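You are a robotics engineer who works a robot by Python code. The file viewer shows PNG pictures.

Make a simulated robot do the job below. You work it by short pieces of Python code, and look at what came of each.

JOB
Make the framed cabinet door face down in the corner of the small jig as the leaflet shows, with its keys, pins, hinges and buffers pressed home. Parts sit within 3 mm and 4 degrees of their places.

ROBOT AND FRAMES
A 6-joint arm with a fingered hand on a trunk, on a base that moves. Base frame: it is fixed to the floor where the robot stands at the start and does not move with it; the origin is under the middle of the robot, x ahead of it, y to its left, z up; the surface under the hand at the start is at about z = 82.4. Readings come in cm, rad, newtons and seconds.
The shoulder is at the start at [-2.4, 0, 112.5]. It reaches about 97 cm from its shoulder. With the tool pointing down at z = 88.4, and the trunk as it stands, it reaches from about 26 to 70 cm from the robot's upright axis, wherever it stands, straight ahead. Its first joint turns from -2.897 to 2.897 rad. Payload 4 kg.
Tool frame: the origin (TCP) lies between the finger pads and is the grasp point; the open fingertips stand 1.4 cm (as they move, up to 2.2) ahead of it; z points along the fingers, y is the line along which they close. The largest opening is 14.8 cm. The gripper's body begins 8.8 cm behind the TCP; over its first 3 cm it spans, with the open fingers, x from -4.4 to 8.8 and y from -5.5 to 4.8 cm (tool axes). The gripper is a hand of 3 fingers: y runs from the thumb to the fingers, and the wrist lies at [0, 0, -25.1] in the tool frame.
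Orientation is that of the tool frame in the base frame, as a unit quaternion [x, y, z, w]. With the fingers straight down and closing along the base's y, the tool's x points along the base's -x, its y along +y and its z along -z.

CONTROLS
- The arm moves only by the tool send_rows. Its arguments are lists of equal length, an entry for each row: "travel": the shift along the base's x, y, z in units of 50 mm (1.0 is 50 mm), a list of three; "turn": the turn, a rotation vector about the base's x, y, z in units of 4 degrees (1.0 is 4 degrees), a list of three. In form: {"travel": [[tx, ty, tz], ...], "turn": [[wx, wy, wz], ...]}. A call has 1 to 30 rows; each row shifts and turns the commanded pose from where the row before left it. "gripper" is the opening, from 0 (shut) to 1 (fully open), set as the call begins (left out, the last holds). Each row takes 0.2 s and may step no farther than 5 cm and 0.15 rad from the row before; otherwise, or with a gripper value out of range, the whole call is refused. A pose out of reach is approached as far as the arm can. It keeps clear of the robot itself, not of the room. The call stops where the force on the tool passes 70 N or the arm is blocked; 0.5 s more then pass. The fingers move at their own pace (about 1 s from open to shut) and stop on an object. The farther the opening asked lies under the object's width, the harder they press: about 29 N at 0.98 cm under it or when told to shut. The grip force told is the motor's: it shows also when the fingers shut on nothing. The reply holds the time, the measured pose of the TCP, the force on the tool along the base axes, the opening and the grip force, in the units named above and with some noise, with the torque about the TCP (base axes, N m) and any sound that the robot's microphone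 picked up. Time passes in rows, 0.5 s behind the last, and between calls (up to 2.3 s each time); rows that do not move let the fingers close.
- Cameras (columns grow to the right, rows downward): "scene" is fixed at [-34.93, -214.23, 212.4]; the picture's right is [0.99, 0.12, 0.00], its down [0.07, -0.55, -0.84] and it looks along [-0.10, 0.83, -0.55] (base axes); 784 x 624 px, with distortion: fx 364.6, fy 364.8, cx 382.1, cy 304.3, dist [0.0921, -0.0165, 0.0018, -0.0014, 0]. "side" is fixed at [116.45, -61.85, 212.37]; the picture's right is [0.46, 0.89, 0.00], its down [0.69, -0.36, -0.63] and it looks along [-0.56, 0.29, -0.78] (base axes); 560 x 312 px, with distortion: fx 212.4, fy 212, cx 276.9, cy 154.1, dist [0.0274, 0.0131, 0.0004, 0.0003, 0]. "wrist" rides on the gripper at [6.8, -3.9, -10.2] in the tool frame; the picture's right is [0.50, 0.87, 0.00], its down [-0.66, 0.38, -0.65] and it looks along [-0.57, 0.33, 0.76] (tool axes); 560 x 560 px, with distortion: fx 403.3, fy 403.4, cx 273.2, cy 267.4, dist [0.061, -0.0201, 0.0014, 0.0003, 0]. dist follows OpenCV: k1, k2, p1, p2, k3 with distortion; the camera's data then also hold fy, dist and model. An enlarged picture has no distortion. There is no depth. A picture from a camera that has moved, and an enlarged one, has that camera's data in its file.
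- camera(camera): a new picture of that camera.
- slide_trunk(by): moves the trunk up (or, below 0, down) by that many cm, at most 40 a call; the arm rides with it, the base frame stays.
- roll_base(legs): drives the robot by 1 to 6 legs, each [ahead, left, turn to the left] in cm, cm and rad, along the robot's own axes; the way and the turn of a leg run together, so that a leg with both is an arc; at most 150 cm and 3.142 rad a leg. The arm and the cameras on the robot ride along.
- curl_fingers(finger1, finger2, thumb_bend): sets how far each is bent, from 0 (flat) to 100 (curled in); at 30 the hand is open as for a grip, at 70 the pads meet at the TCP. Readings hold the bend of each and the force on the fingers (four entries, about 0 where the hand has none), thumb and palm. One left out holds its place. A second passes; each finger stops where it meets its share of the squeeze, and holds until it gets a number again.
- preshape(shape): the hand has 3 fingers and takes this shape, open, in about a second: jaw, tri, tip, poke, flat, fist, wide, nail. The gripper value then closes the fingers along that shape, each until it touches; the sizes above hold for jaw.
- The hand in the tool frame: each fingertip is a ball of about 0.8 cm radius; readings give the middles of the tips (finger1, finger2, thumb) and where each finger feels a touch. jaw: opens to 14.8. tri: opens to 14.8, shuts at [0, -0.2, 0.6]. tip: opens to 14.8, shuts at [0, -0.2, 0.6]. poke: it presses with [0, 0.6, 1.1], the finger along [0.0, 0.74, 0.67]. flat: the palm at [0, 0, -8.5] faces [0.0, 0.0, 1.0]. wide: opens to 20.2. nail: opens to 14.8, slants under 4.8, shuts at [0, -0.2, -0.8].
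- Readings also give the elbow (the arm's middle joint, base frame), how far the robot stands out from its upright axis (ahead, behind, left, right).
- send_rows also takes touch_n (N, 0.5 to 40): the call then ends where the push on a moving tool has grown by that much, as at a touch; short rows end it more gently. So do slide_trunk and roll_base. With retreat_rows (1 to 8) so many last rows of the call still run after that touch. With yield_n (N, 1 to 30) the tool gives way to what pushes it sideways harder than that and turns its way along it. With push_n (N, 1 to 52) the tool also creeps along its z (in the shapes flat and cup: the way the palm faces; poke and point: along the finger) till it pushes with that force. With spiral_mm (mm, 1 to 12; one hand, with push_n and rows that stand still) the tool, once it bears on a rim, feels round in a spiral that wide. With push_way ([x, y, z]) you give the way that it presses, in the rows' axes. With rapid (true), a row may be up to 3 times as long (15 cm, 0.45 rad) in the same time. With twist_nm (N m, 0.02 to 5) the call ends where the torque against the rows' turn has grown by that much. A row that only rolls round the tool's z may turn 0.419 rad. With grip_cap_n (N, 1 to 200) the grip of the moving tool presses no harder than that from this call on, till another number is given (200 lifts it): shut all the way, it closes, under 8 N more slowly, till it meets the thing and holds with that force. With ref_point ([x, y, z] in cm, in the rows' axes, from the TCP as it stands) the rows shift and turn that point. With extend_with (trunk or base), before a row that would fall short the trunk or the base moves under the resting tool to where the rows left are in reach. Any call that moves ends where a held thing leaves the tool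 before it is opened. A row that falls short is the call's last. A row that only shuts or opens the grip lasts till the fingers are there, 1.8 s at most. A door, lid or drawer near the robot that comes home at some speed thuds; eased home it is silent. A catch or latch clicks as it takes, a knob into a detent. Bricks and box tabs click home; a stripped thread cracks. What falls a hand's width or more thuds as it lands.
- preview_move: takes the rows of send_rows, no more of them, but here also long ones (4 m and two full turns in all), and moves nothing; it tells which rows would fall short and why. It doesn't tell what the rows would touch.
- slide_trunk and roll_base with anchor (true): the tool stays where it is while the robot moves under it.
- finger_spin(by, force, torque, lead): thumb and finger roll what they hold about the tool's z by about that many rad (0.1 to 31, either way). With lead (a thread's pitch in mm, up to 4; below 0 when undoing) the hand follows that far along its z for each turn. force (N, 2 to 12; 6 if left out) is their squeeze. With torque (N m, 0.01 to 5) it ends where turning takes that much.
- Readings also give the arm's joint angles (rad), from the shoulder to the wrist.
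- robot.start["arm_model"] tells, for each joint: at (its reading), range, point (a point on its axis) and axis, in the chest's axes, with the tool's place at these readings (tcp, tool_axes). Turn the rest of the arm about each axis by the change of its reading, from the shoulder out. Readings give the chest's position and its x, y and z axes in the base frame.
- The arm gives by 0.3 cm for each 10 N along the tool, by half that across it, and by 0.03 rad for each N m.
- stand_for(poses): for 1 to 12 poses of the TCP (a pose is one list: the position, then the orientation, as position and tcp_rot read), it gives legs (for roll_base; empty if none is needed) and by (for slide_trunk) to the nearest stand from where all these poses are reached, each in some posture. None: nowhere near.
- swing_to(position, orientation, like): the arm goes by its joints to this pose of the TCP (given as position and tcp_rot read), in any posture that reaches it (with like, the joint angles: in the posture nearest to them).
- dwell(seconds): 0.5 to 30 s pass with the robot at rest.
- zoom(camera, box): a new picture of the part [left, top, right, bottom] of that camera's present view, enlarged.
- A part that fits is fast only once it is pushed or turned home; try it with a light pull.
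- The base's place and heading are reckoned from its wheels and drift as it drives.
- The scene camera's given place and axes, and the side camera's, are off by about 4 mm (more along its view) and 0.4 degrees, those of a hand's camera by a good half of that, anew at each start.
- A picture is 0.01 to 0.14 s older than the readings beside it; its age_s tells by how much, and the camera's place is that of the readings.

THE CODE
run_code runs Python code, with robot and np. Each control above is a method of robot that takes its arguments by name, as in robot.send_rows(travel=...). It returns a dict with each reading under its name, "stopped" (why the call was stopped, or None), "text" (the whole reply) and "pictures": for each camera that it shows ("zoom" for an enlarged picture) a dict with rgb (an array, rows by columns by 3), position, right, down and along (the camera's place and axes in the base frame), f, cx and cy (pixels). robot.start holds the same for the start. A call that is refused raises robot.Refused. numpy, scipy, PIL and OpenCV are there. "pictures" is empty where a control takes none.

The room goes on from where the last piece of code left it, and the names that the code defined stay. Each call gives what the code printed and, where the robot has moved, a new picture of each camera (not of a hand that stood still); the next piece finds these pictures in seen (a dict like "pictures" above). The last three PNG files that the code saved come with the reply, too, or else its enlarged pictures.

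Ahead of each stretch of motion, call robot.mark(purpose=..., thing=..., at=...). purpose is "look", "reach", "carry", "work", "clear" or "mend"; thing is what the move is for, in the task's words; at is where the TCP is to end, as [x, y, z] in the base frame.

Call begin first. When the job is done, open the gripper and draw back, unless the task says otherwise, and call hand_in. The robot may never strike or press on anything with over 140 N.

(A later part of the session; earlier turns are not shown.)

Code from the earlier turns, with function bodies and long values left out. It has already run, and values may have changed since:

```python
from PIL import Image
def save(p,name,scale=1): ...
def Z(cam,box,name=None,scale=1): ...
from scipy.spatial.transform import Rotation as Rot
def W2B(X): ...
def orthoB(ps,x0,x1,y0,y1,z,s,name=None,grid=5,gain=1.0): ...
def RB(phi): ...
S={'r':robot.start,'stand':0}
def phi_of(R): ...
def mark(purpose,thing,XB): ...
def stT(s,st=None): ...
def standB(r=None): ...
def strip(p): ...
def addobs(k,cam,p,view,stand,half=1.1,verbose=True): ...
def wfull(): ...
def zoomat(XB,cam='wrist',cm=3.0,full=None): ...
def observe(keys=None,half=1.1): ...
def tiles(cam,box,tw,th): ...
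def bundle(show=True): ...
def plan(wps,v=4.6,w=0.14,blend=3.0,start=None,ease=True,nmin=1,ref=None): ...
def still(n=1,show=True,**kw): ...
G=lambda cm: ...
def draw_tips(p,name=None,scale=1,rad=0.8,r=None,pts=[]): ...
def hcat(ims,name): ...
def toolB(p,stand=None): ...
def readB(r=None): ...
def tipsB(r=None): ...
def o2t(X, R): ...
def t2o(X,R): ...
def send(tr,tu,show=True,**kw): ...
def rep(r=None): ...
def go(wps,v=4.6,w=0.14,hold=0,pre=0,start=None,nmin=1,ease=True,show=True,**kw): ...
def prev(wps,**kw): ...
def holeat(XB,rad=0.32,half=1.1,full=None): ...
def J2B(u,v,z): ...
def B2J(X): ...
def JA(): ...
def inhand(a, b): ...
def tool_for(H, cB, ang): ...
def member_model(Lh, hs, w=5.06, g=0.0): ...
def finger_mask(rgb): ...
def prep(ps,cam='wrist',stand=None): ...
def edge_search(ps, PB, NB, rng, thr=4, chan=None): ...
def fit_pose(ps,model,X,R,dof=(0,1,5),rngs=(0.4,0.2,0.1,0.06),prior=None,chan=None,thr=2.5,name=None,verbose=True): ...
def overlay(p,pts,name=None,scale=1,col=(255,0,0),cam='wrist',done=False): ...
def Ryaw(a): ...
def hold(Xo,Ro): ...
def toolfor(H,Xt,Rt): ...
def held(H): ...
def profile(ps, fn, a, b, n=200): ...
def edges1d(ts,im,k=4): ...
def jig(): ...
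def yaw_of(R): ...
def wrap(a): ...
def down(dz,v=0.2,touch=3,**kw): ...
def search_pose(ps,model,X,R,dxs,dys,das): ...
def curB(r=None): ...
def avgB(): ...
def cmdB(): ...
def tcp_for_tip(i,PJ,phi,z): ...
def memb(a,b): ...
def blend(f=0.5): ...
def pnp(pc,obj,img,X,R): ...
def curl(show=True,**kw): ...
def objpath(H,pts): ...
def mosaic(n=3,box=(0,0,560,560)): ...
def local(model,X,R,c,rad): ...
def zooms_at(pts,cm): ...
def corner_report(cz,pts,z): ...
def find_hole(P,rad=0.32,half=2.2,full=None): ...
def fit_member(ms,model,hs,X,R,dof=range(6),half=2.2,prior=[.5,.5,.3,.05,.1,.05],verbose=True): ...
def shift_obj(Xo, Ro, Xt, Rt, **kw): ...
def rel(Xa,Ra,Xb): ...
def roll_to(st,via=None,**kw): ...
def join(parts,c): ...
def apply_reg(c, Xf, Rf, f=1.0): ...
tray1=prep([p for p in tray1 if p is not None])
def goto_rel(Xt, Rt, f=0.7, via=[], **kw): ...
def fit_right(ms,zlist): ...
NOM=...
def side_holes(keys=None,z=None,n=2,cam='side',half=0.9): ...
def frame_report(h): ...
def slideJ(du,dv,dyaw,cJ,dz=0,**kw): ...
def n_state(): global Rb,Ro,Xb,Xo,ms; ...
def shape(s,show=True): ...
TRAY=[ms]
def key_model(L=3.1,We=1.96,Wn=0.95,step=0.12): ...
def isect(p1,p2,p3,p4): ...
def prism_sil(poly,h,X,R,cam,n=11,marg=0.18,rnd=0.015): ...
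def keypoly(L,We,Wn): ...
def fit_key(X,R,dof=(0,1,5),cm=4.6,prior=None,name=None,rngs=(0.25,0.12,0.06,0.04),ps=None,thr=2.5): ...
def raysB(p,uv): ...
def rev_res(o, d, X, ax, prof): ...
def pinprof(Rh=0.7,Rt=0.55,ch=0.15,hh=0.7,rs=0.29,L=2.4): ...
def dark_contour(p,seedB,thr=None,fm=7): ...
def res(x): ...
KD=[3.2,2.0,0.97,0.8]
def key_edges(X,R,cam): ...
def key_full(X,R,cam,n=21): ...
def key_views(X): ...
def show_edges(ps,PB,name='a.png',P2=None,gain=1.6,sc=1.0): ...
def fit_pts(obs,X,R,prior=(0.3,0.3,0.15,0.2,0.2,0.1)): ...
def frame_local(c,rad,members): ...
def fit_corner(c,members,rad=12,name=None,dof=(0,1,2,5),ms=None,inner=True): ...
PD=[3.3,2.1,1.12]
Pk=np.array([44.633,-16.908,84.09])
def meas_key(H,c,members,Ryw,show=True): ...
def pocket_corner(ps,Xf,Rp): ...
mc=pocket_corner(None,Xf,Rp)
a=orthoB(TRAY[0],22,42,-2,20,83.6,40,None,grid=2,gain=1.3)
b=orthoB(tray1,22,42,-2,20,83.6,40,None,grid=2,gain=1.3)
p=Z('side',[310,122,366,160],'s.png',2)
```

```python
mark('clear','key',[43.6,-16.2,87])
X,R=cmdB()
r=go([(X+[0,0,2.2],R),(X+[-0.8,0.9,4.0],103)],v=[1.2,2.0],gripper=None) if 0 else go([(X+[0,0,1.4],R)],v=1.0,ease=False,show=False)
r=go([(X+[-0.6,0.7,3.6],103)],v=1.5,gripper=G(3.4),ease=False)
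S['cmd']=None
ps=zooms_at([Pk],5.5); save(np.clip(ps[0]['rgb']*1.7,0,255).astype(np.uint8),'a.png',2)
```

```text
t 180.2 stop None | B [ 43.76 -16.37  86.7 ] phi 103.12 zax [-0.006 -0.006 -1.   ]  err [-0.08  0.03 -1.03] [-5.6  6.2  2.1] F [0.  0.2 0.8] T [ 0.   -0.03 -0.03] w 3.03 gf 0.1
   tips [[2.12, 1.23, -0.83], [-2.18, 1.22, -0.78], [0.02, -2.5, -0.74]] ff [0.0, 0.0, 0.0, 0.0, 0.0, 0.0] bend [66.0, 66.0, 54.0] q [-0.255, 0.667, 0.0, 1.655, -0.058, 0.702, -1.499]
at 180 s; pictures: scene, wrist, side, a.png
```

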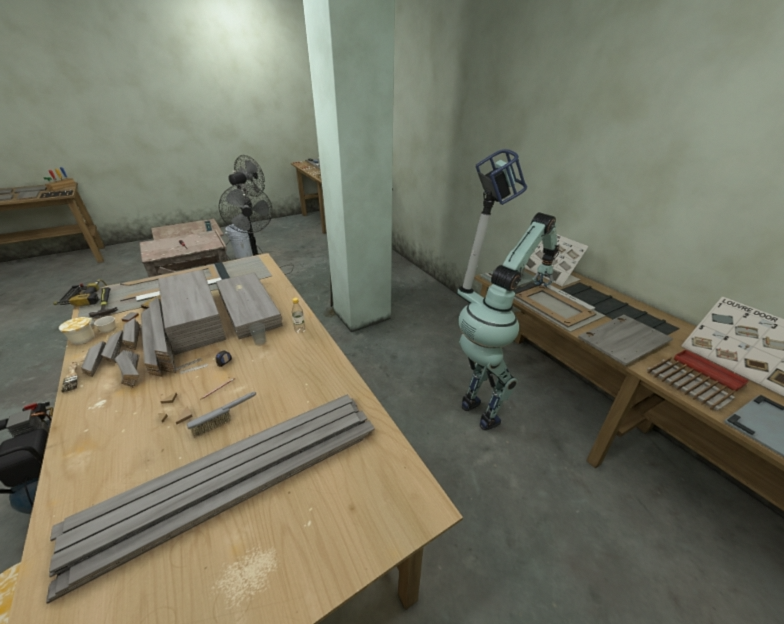

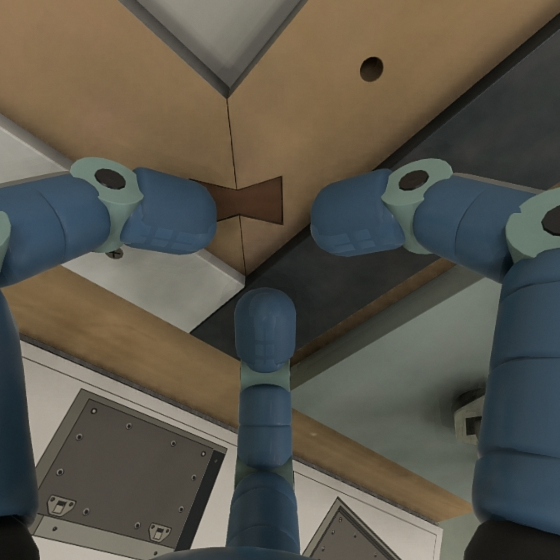

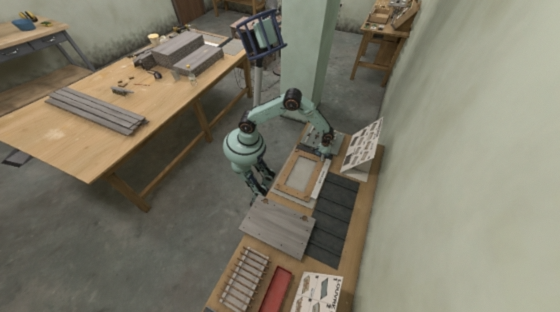

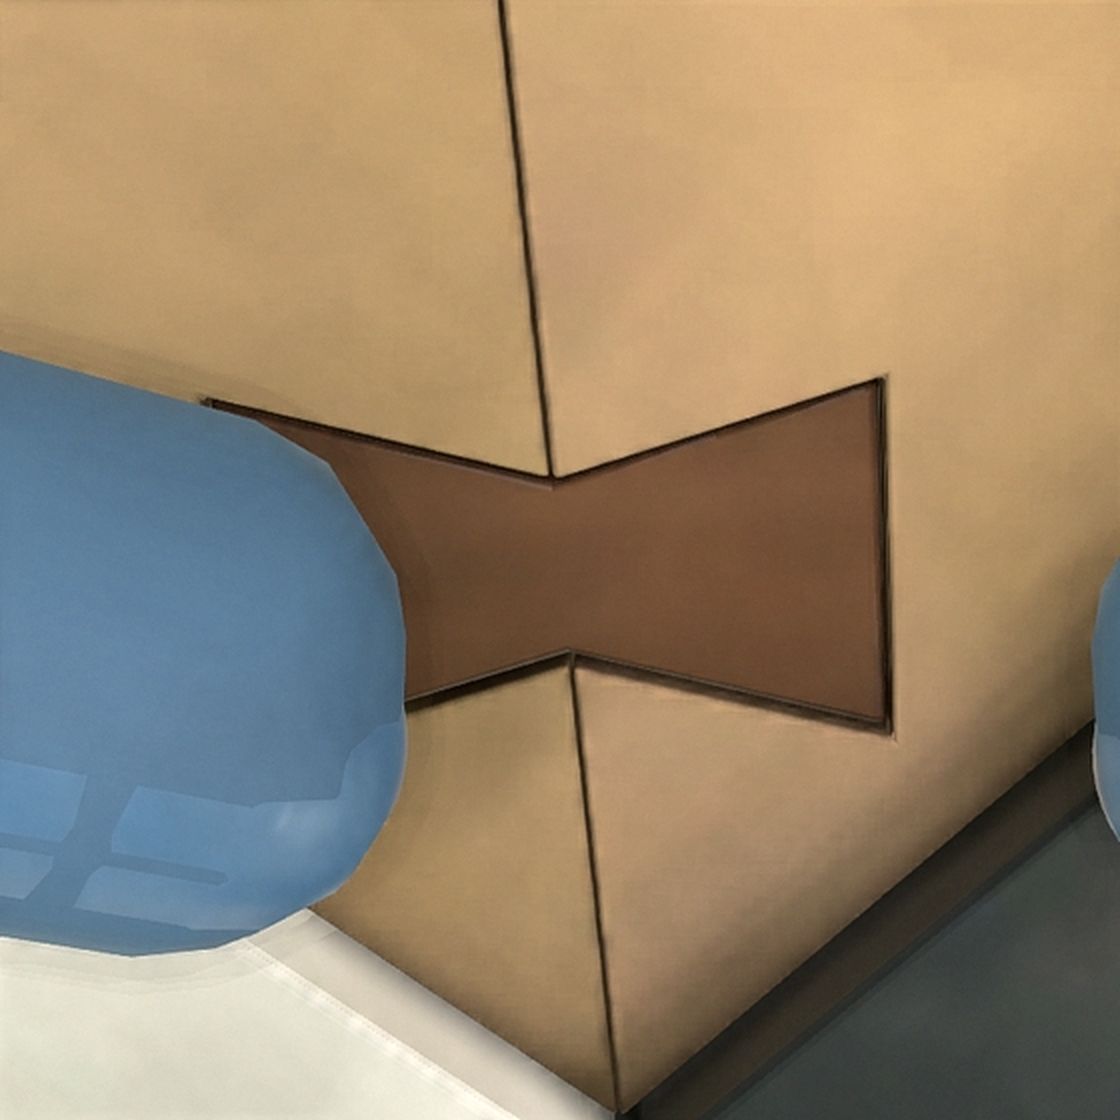

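```python
mark('reach','key',[26.6,3.25,84.4])
r=go([([26.6,3.3,87.3],90)],v=4.5,hold=1)
K4=np.array([26.6,4.05,85.0])
ps=zooms_at([K4],6); overlay(ps[0],K4+key_model(*KD[:3])[0]@Ryaw(90).T,'a.png',2,done=True)
```

```text
t 182.4 stop None | B [26.66  3.15 87.4 ] phi 89.81 zax [ 0.002 -0.002 -1.   ]  err [ 0.06 -0.15  0.1 ] [-1.6 -1.7 -3.3] F [-0.4  0.1  0.2] T [-0.    0.03  0.02] w 3.31 gf 0.0
   tips [[2.22, 1.2, -0.82], [-2.18, 1.22, -0.78], [-0.02, -2.43, -0.86]] ff [0.0, 0.0, 0.1, 0.1, 0.0, 0.1] bend [65.0, 65.0, 54.0] q [-0.757, 0.579, 0.0, 1.89, -0.171, 0.581, -0.668]
at 182 s; pictures: scene, wrist, side, a.png
```

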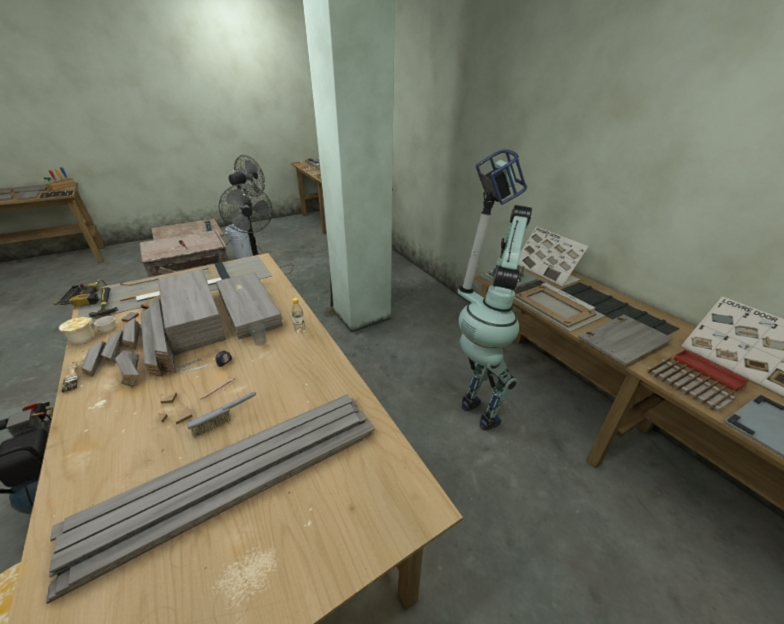

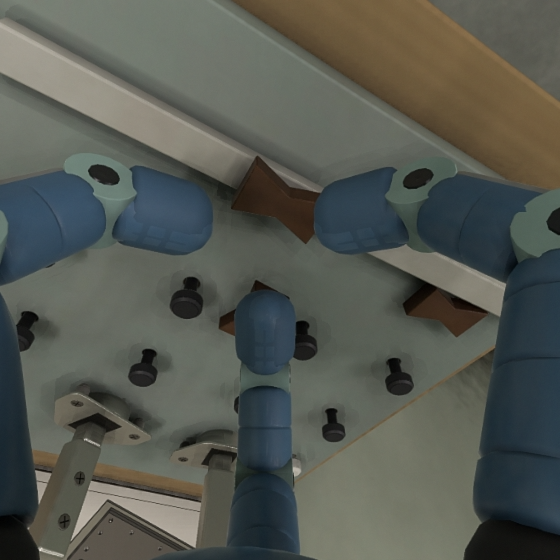

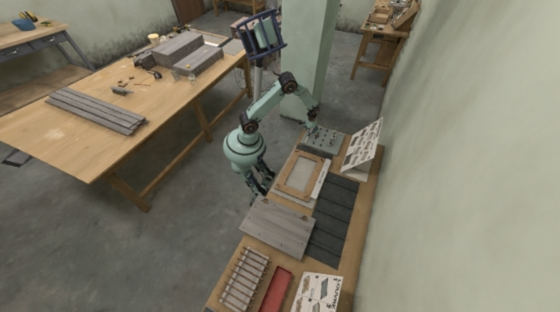

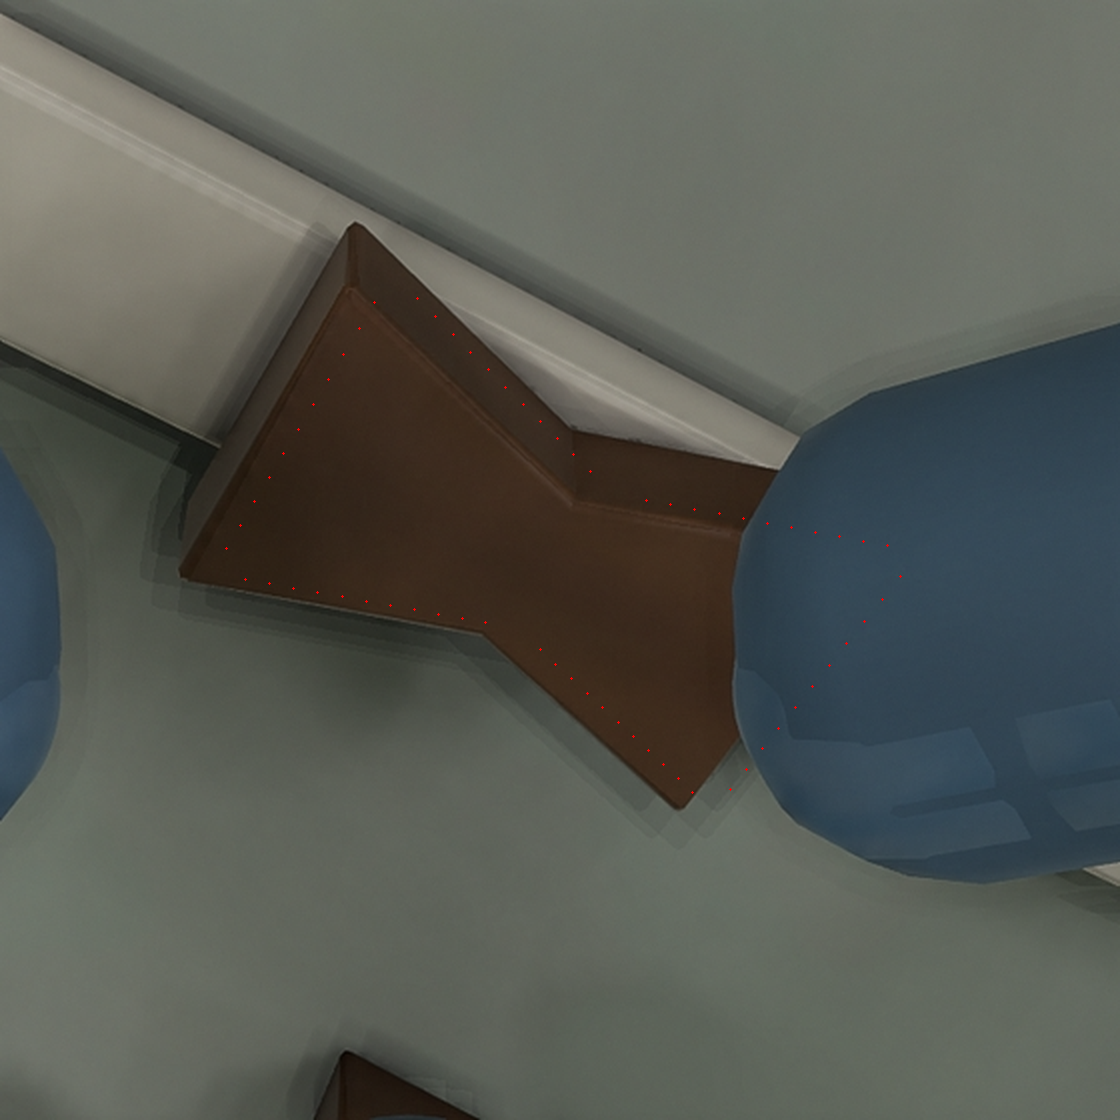

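```python
X4,R4,info=fit_key(K4+[0,-0.15,0],Ryaw(90),dof=(0,1,2,5),cm=5.5,rngs=(0.3,0.2,0.12,0.06,0.04),name='a.png'); print(info['sd'])
K3=np.array([28.4,13.5,84.4]); ps3=zooms_at([K3],7); overlay(ps3[0],K3+key_model(*KD[:3])[0]@Ryaw(90).T,'b.png',2,done=True)
```

```text
fit n 38 inl 38 med 0.002 X [26.683  3.857 85.113] yaw 90.14 normal [0. 0. 1.]
[0.01255965 0.00613026 0.02380021 0.00225489]
at 182 s; pictures: a.png, b.png
```

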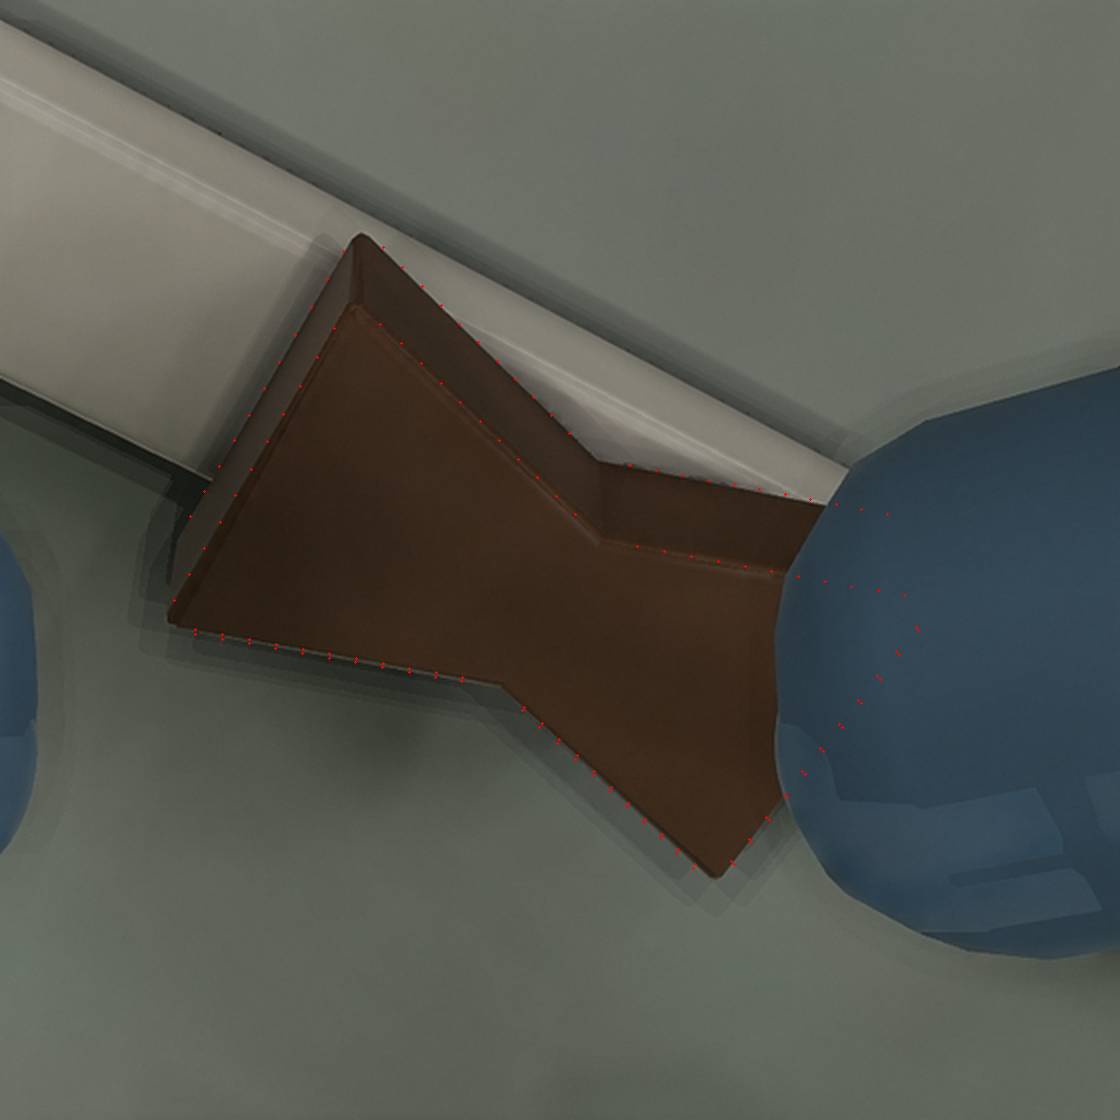

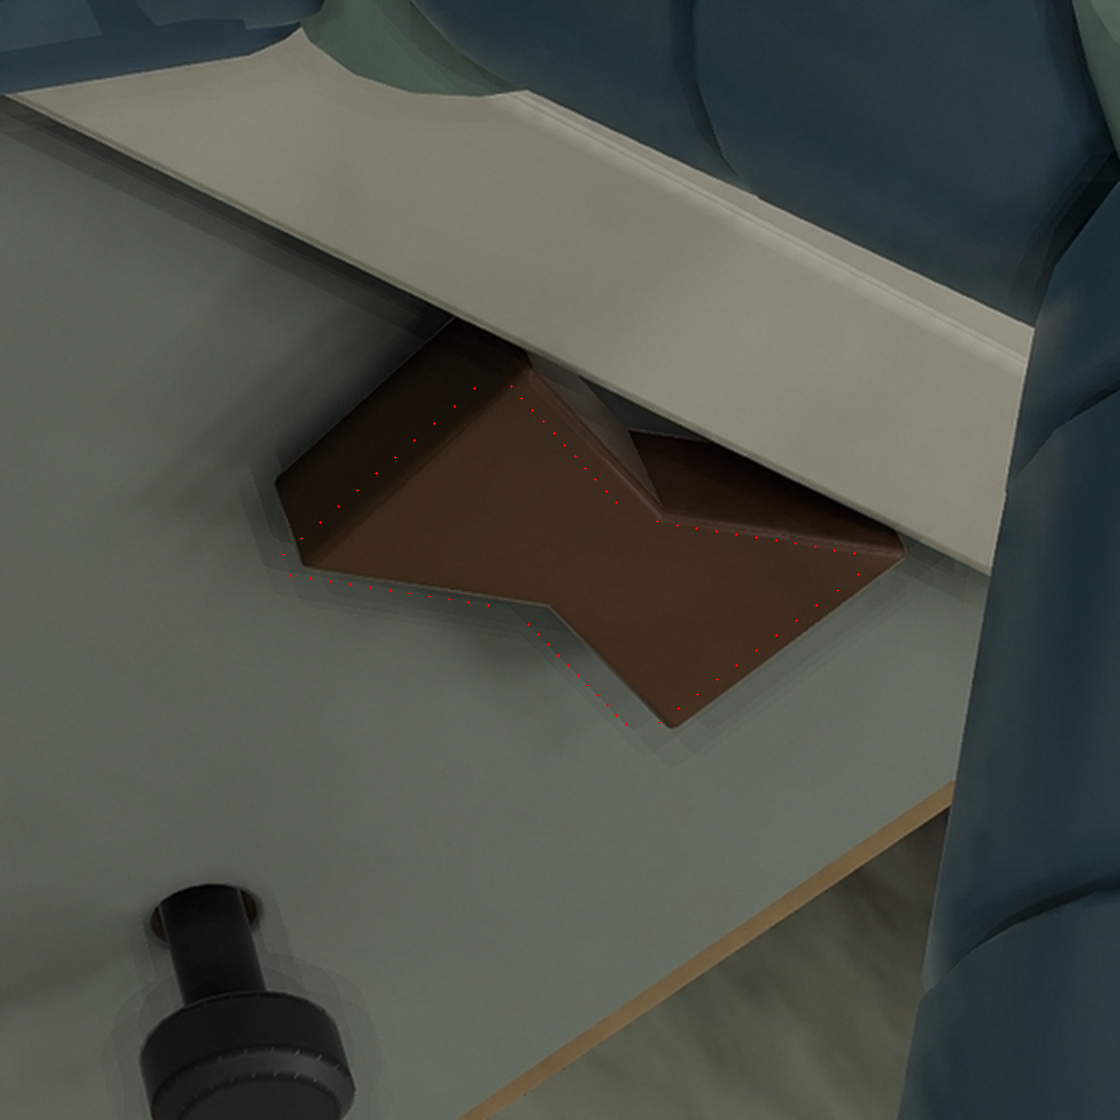

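```python
X3,R3,info=fit_key(K3+[0,0.15,0],Ryaw(90),dof=(0,1,2,5),ps=ps3,rngs=(0.3,0.2,0.12,0.06,0.04))
p=zooms_at([[26.3,0.5,84]],4)[0]; save(p,'b.png',1.5); pbar=p
T=X4-0.8*R4[:,0]
r=goto_rel(np.r_[T[:2],X4[2]-0.8+0.33],yaw_of(R4),v=1.0,f=0.7,gripper=G(2.8),hold=1)
Xk,Rk,info=fit_key(X4,R4,dof=(0,1,2,5),cm=5)
print('in hand',hold(Xk,Rk)[0].round(2))
```

```text
fit n 25 inl 25 med 0.002 X [28.362 13.809 84.272] yaw 89.82 normal [0. 0. 1.]
t 183.7 stop None | B [26.69  3.16 84.56] phi 89.91 zax [ 0.002 -0.    -1.   ]  err [ 0.05 -0.01 -0.02] [-0.8 -3.2 -5.4] F [ 0.2 -0.3 -0.7] T [-0.02 -0.02 -0.03] w 2.64 gf 0.1
   tips [[1.89, 1.14, -0.84], [-1.88, 1.07, -0.78], [0.01, -2.2, -0.8]] ff [0.0, 0.0, 0.0, 0.0, 0.0, 0.0] bend [68.0, 68.0, 55.0] q [-0.75, 0.637, 0.0, 1.887, -0.185, 0.527, -0.658]
fit n 37 inl 37 med 0.002 X [26.698  3.852 84.984] yaw 90.35 normal [0. 0. 1.]
in hand [-0.01  0.7  -0.43]
at 184 s; pictures: scene, wrist, side, b.png
```

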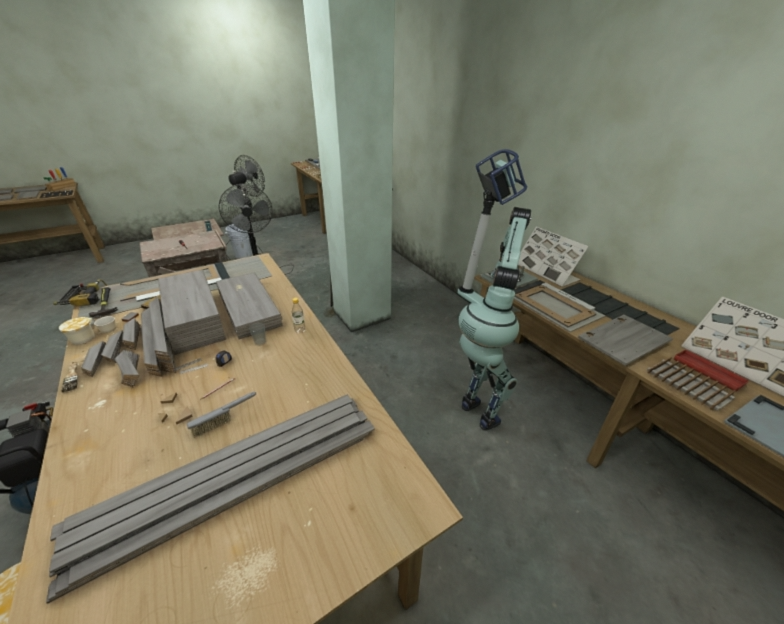

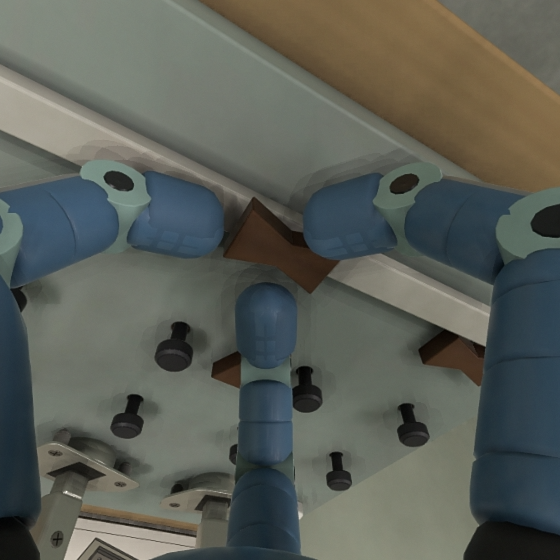

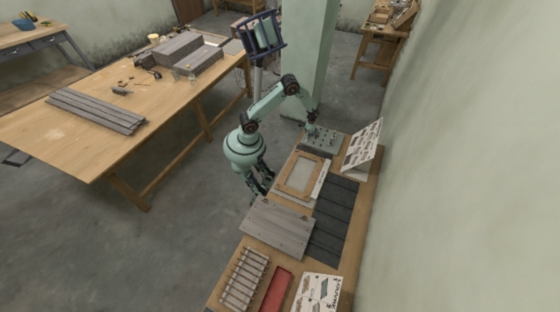

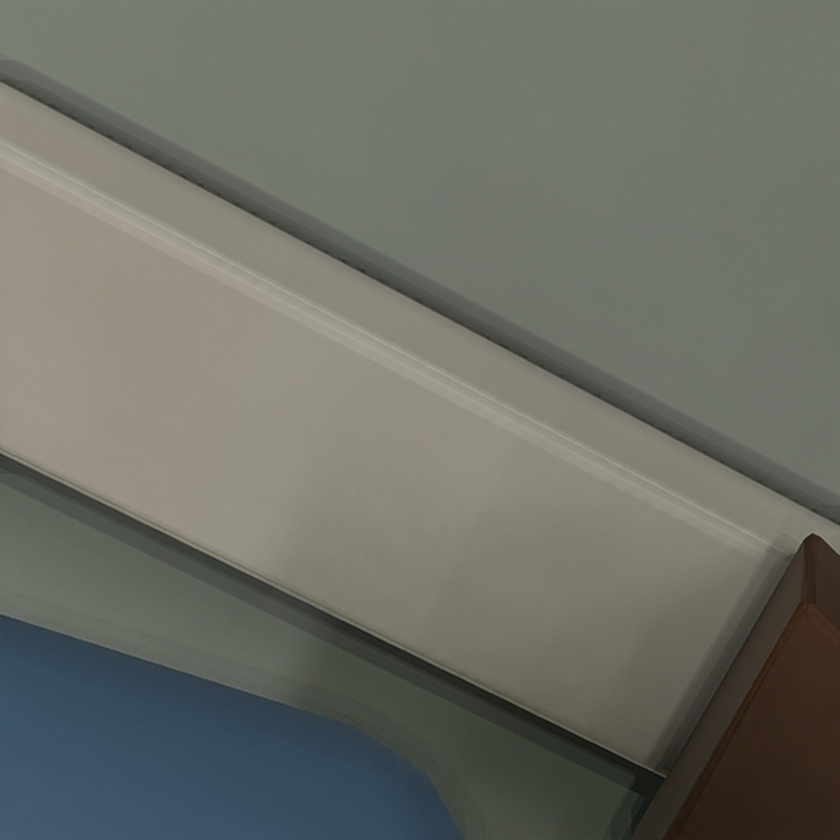

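```python
def onzB(p,u,v,z): 
    o,d=raysB(p,[[u,v]]); return o+d[0]*(z-o[2])/d[0,2]
a=onzB(pbar,280,365/1.5,84.31); o,d=raysB(pbar,[[280,310/1.5]]); b=o+d[0]*(a[0]-o[0])/d[0,0]; print('bar',a,b,onzB(pbar,280,662/1.5,84.31))
r=still(5,gripper=0,grip_cap_n=6)
assert min(r['finger forces'][0],r['finger forces'][1],r['finger forces'][4])>1
Pc=J2B(22.63,2.55,83.98); Ryw=Ryaw(45+JA())
HK=(np.array([-0.05,0.84,-0.28]),RB(90).T@Ryaw(90))
Xt,Rt=toolfor(HK,Pc+[0,0,0.8+0.55],Ryw)
mark('carry','key',Xt-[0,0,0.9])
X,R=cmdB()
r=go([(X+[0,0,1.8],R),(np.r_[Xt[:2]*0.88+X[:2]*0.12,86.4],phi_of(Rt)+4),(Xt,phi_of(Rt))],v=[0.9,3.5,1.2],hold=1)
X2,R2,Xf,Rp=meas_key(HK,Pc,'LN',Ryw); H2=hold(X2,R2)
```

```text
bar [25.92472106  0.35686653 84.31      ] [25.92472106  0.27651321 83.76254085] [27.30505206  0.95270195 84.31      ]
t 185.7 stop None | B [26.67  3.16 84.58] phi 89.91 zax [ 0.003  0.    -1.   ]  err [ 0.03 -0.01  0.  ] [-0.5 -3.3 -5.4] F [ 0.6 -0.5  0.5] T [ 0.04 -0.02  0.  ] w 1.1 gf 6.1
   tips [[1.21, 0.75, -0.8], [-1.25, 0.55, -0.78], [0.03, -1.33, -0.95]] ff [5.3, 5.1, 0.1, 0.0, 3.2, 0.0] bend [72.0, 72.0, 61.0] q [-0.752, 0.637, 0.0, 1.887, -0.183, 0.527, -0.658]
   >> mean force: [-0.19, 0.11, 0.23]
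   >> touch: [[0.62, 0.68, -0.15], [-0.53, 0.63, -0.21], [-0.08, -0.75, -0.17]]
t 188.5 stop None | B [ 24.09 -17.55  84.96] phi 45.34 zax [-0.     0.007 -1.   ]  err [ 0.09 -0.03 -0.09] [7.1 0.1 0.8] F [ 0.5  0.4 -0.6] T [ 0.02 -0.01 -0.04] w 0.97 gf 5.8
   tips [[1.23, 0.65, -0.86], [-1.25, 0.55, -0.78], [-0.01, -1.23, -0.82]] ff [5.2, 5.7, 0.1, 0.0, 1.5, 0.0] bend [72.0, 72.0, 61.0] q [-0.358, 0.424, 0.0, 2.346, -0.168, 0.248, -0.271]
   >> touch: [[0.52, 0.77, -0.07], [-0.49, 0.72, -0.1], [-0.23, -0.72, -0.04]]
fit n 55 inl 55 med 0.001 X [ 24.828 -16.959  85.424] yaw 45.29 normal [-0.0646 -0.0594  0.9961]
fit n 20 inl 20 med 0.003 X [ 24.637 -17.114  84.134] yaw 0.03 normal [0. 0. 1.]
key foot rel. pocket [ 0.315 -0.03   0.493] rot [-0.2 -5.  -0. ] in hand [-0.11  0.94 -0.46]
at 188 s; pictures: scene, wrist, side, a.png
```

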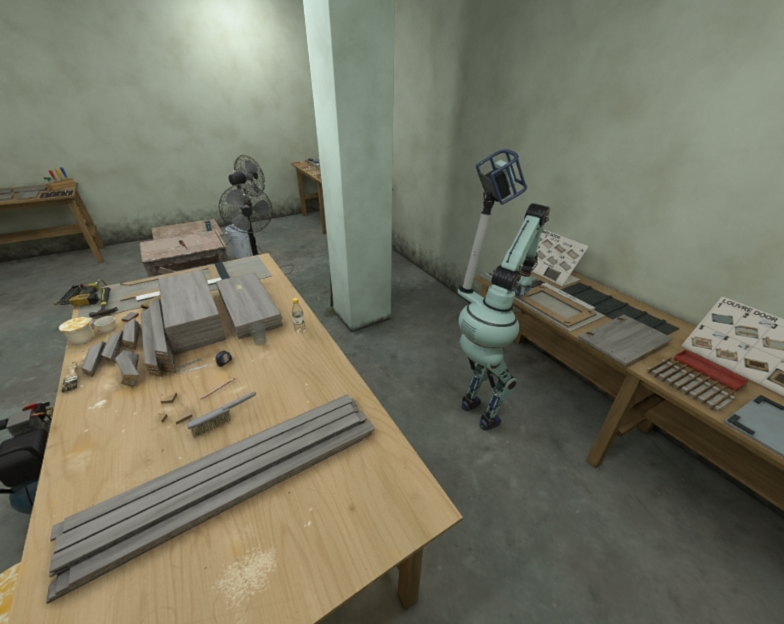

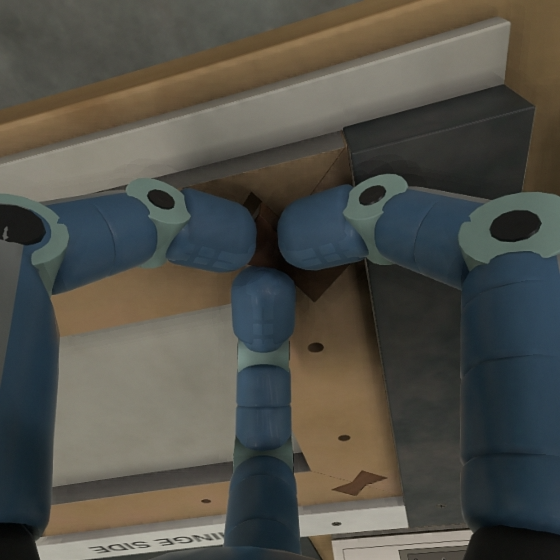

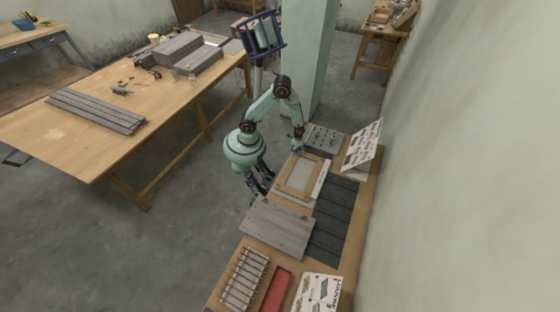

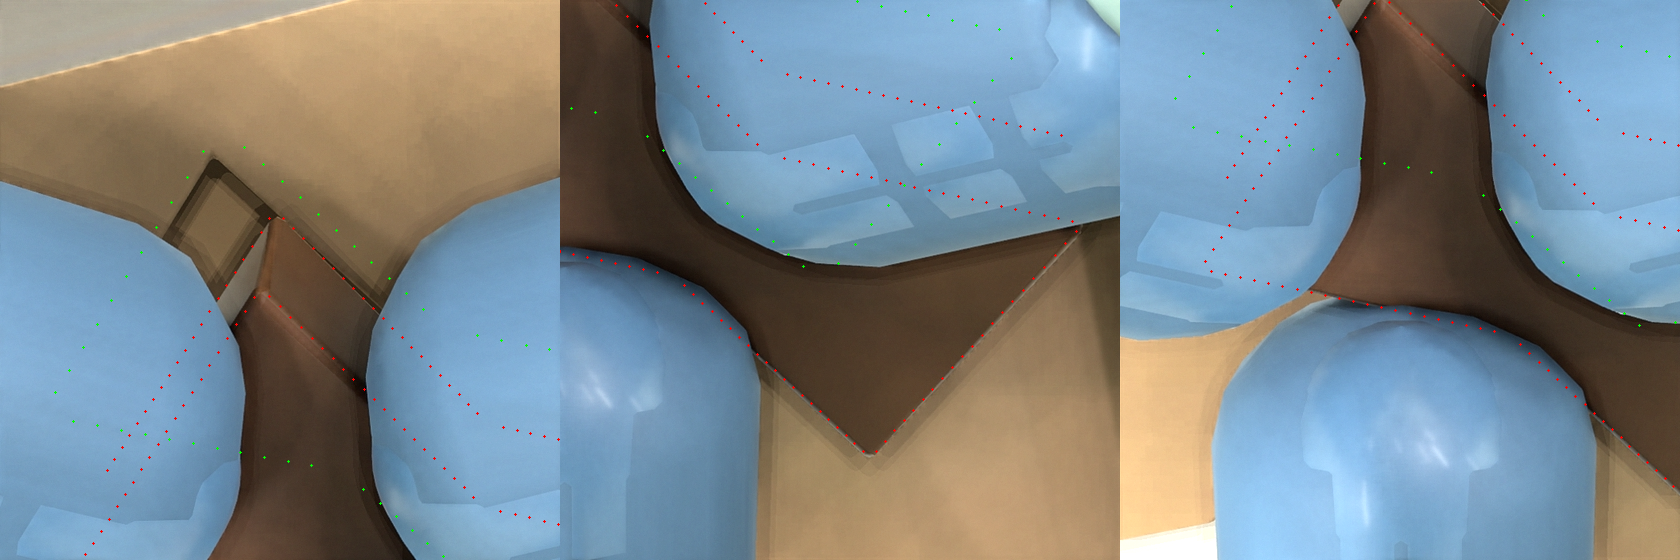

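```python
def dense_frame(c,rad,members,step=0.25):
    # nominal frame in jig coordinates: inner edges, free outer edges, mitres, holes
    W,Lu,Lv=5.06,25.2,39.6; o=0.02; segs=[]
    P=[];N=[]
    def seg(a,b,n):
        a=np.array(a,float);b=np.array(b,float); l=np.linalg.norm(b-a)
        for f in np.arange(0.2,l-0.2,step): P.append(a+(b-a)*f/l); N.append(n)
    i=o+W
    seg((i,i),(i,Lv-i),(1,0)); seg((Lu-i,i),(Lu-i,Lv-i),(-1,0)); seg((i,i),(Lu-i,i),(0,1)); seg((i,Lv-i),(Lu-i,Lv-i),(0,-1))
    seg((Lu-o,o),(Lu-o,Lv-o),(1,0)); seg((o,Lv-o),(Lu-o,Lv-o),(0,1))
    for k,(u,v) in NOM.items():
        for t in np.linspace(0,2*np.pi,16,endpoint=False): P.append([u+0.32*np.cos(t),v+0.32*np.sin(t)]); N.append([-np.cos(t),-np.sin(t)])
    PB=np.array([J2B(u,v,c[2]) for u,v in P]); NB=np.array([J2B(u+a,v+b,c[2]) for (u,v),(a,b) in zip(P,N)])-PB
    k=np.linalg.norm(PB-c,axis=1)<rad; return PB[k]-c,NB[k]
ms=mosaic(3); m=dense_frame(Pc,16,None)
Xf,Rf,info=fit_pose(ms,m,Pc,np.eye(3),dof=(0,1,2,5),rngs=(0.25,0.15,0.08,0.05),prior=[.4,.4,.2,.01,.01,.01]); print(info['sd'].round(3))
pf=prep([Z('wrist',[100,100,460,460])])[0]
show_edges([pf],Xf+m[0]@Rf.T,P2=Xf+key_model(*PD)[0]@(Rf@Ryw).T,sc=2.2,gain=1.3)
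```

```text
fit n 20 inl 20 med 0.004 X [ 24.812 -16.956  84.063] yaw 0.39 normal [0. 0. 1.]
[0.016 0.4   0.028 0.002]
at 188 s; pictures: a.png
```

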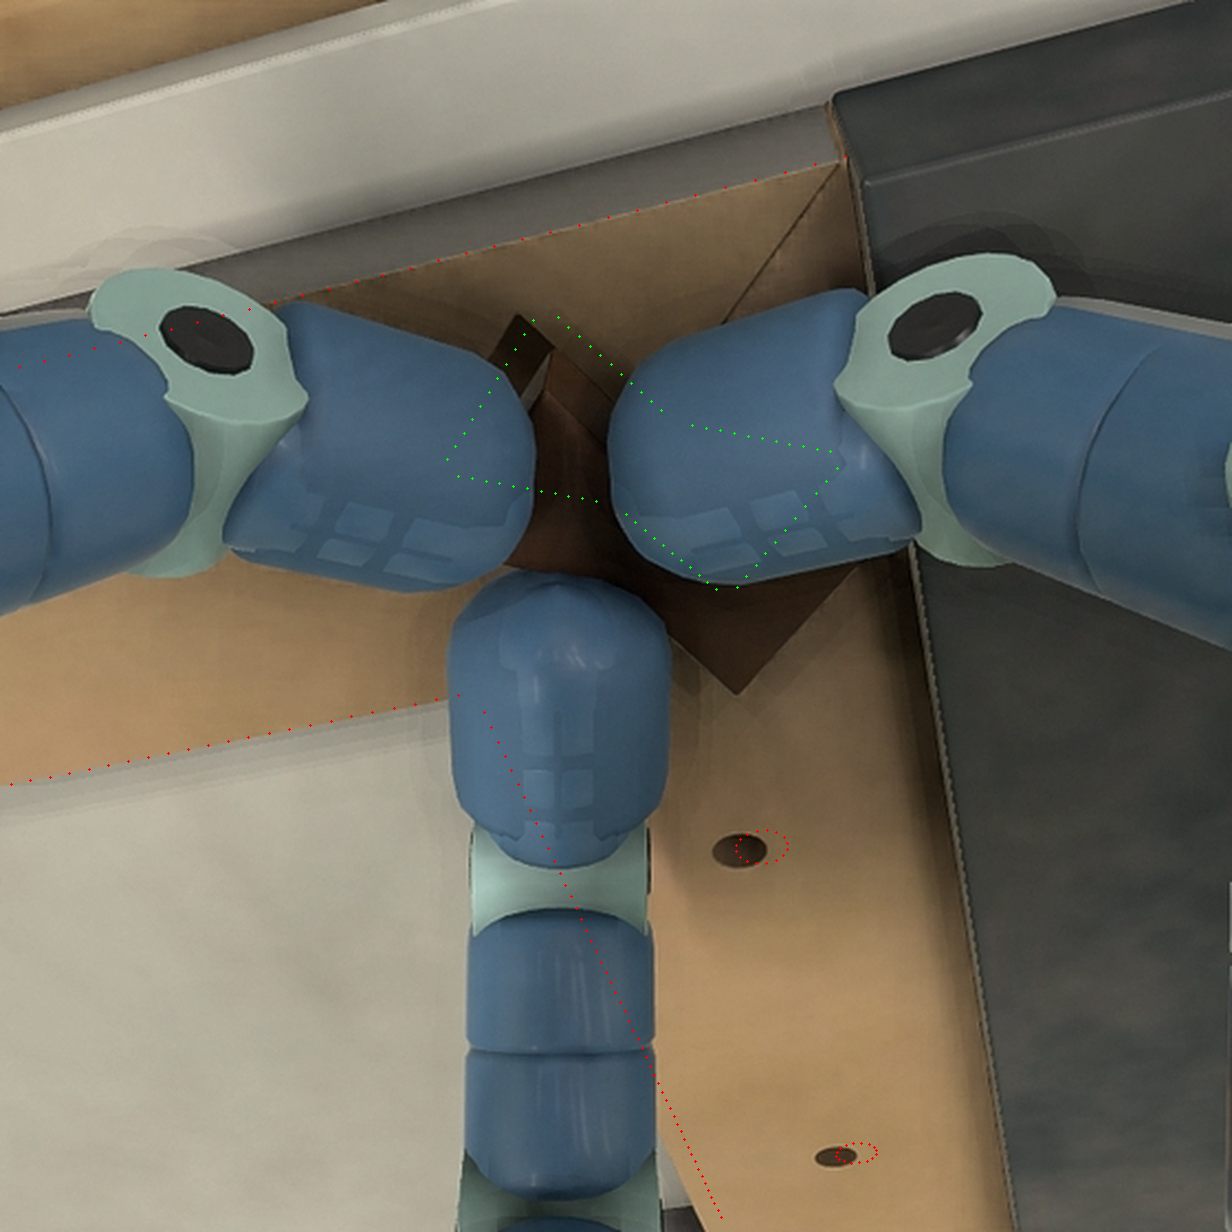

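```python
X0=Xf+[0,-0.26,0]
Xf,Rf,info=fit_pose(ms,m,X0,Rf,dof=(0,1,2,5),rngs=(0.15,0.08,0.05),prior=[.4,.4,.2,.01,.01,.01]); print(info['sd'].round(3))
pz=prep([Z('wrist',[225,180,295,250])])[0]
Xp,Rp,info=fit_pose([pz],(mc[0][np.r_[0:5,16:24]],mc[1][np.r_[0:5,16:24]]),Xf,Rf@Ryw,dof=(0,1),rngs=(0.08,0.04,0.03),thr=5)
b=X2-0.8*R2[:,2]; print((Rp.T@(b-Xp)).round(3))
show_edges([pz],X2+key_full(X2,R2,W2B(pz['position']))[0]@R2.T,P2=Xp+mc[0]@Rp.T,gain=2.2,sc=2)
```

```text
fit n 18 inl 18 med 0.004 X [ 24.822 -17.369  84.051] yaw 0.34 normal [0. 0. 1.]
[0.02  0.161 0.036 0.002]
few edges 3
[0.368 0.279 0.576]
at 188 s; pictures: a.png
```

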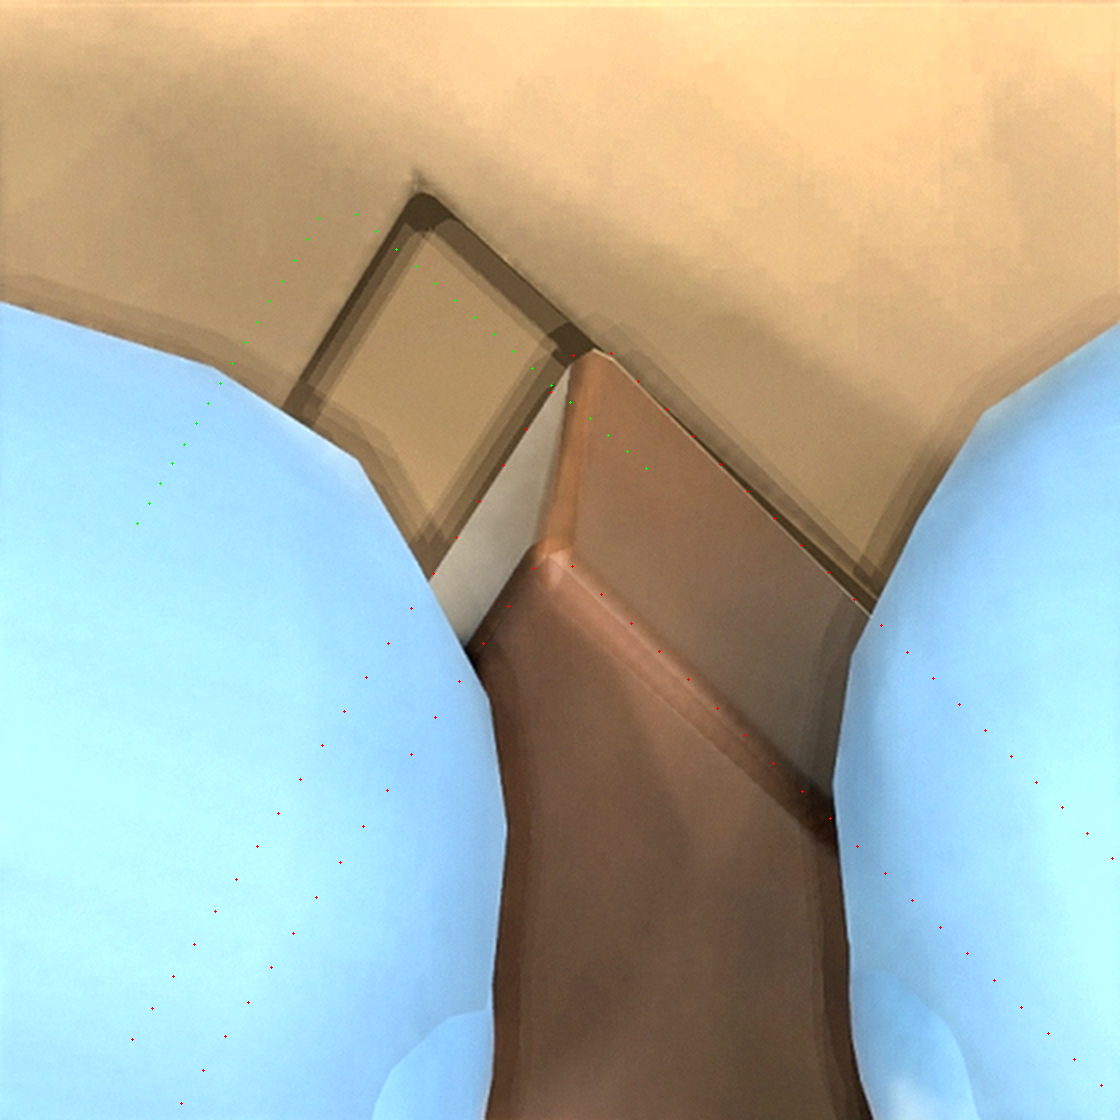

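```python
def pocket_from_corner(p,uv,z,Rp): return onzB(p,uv[0],uv[1],z)-Rp@np.array([-PD[0]/2,PD[1]/2,0])
Rp=Ryaw(45.45); Xp=pocket_from_corner(pz,(210,91.5),84.05,Rp); print(Xp,(Rp.T@(b-Xp)).round(3))
Rt=Rp@Rot.from_rotvec([0,np.radians(-3),0]).as_matrix()
r=shift_obj(b,R2,Xp+[0,0,0.17],Rt,v=0.2,w=0.03,hold=1)
def look_corner():
    pz=prep([Z('wrist',[225,180,295,250]),Z('wrist',[200,160,370,330])]); Image.fromarray(np.clip(np.hstack([p['rgb'] for p in pz])*1.9,0,255).astype(np.uint8)).resize((1680,840),Image.LANCZOS).save('a.png'); return pz[0]
pz=look_corner()
```

```text
[ 24.84336419 -17.20894923  84.05      ] [0.238 0.183 0.577]
t 189.5 stop None | B [ 23.89 -17.75  84.7 ] phi 45.30 zax [-0.025 -0.019 -1.   ]  err [-0.08  0.06  0.02] [ 3.3 -3.2 -3. ] F [-1.  -0.3 -0.2] T [ 0.03  0.01 -0.01] w 0.97 gf 6.2
   tips [[1.23, 0.65, -0.86], [-1.25, 0.55, -0.78], [-0.01, -1.23, -0.82]] ff [5.3, 5.7, 0.1, 0.1, 1.5, 0.0] bend [72.0, 72.0, 61.0] q [-0.363, 0.438, 0.0, 2.325, -0.197, 0.29, -0.237]
   >> touch: [[0.48, 0.79, -0.11], [-0.42, 0.69, -0.12], [-0.19, -0.67, -0.05]]
at 190 s; pictures: scene, wrist, side, a.png
```

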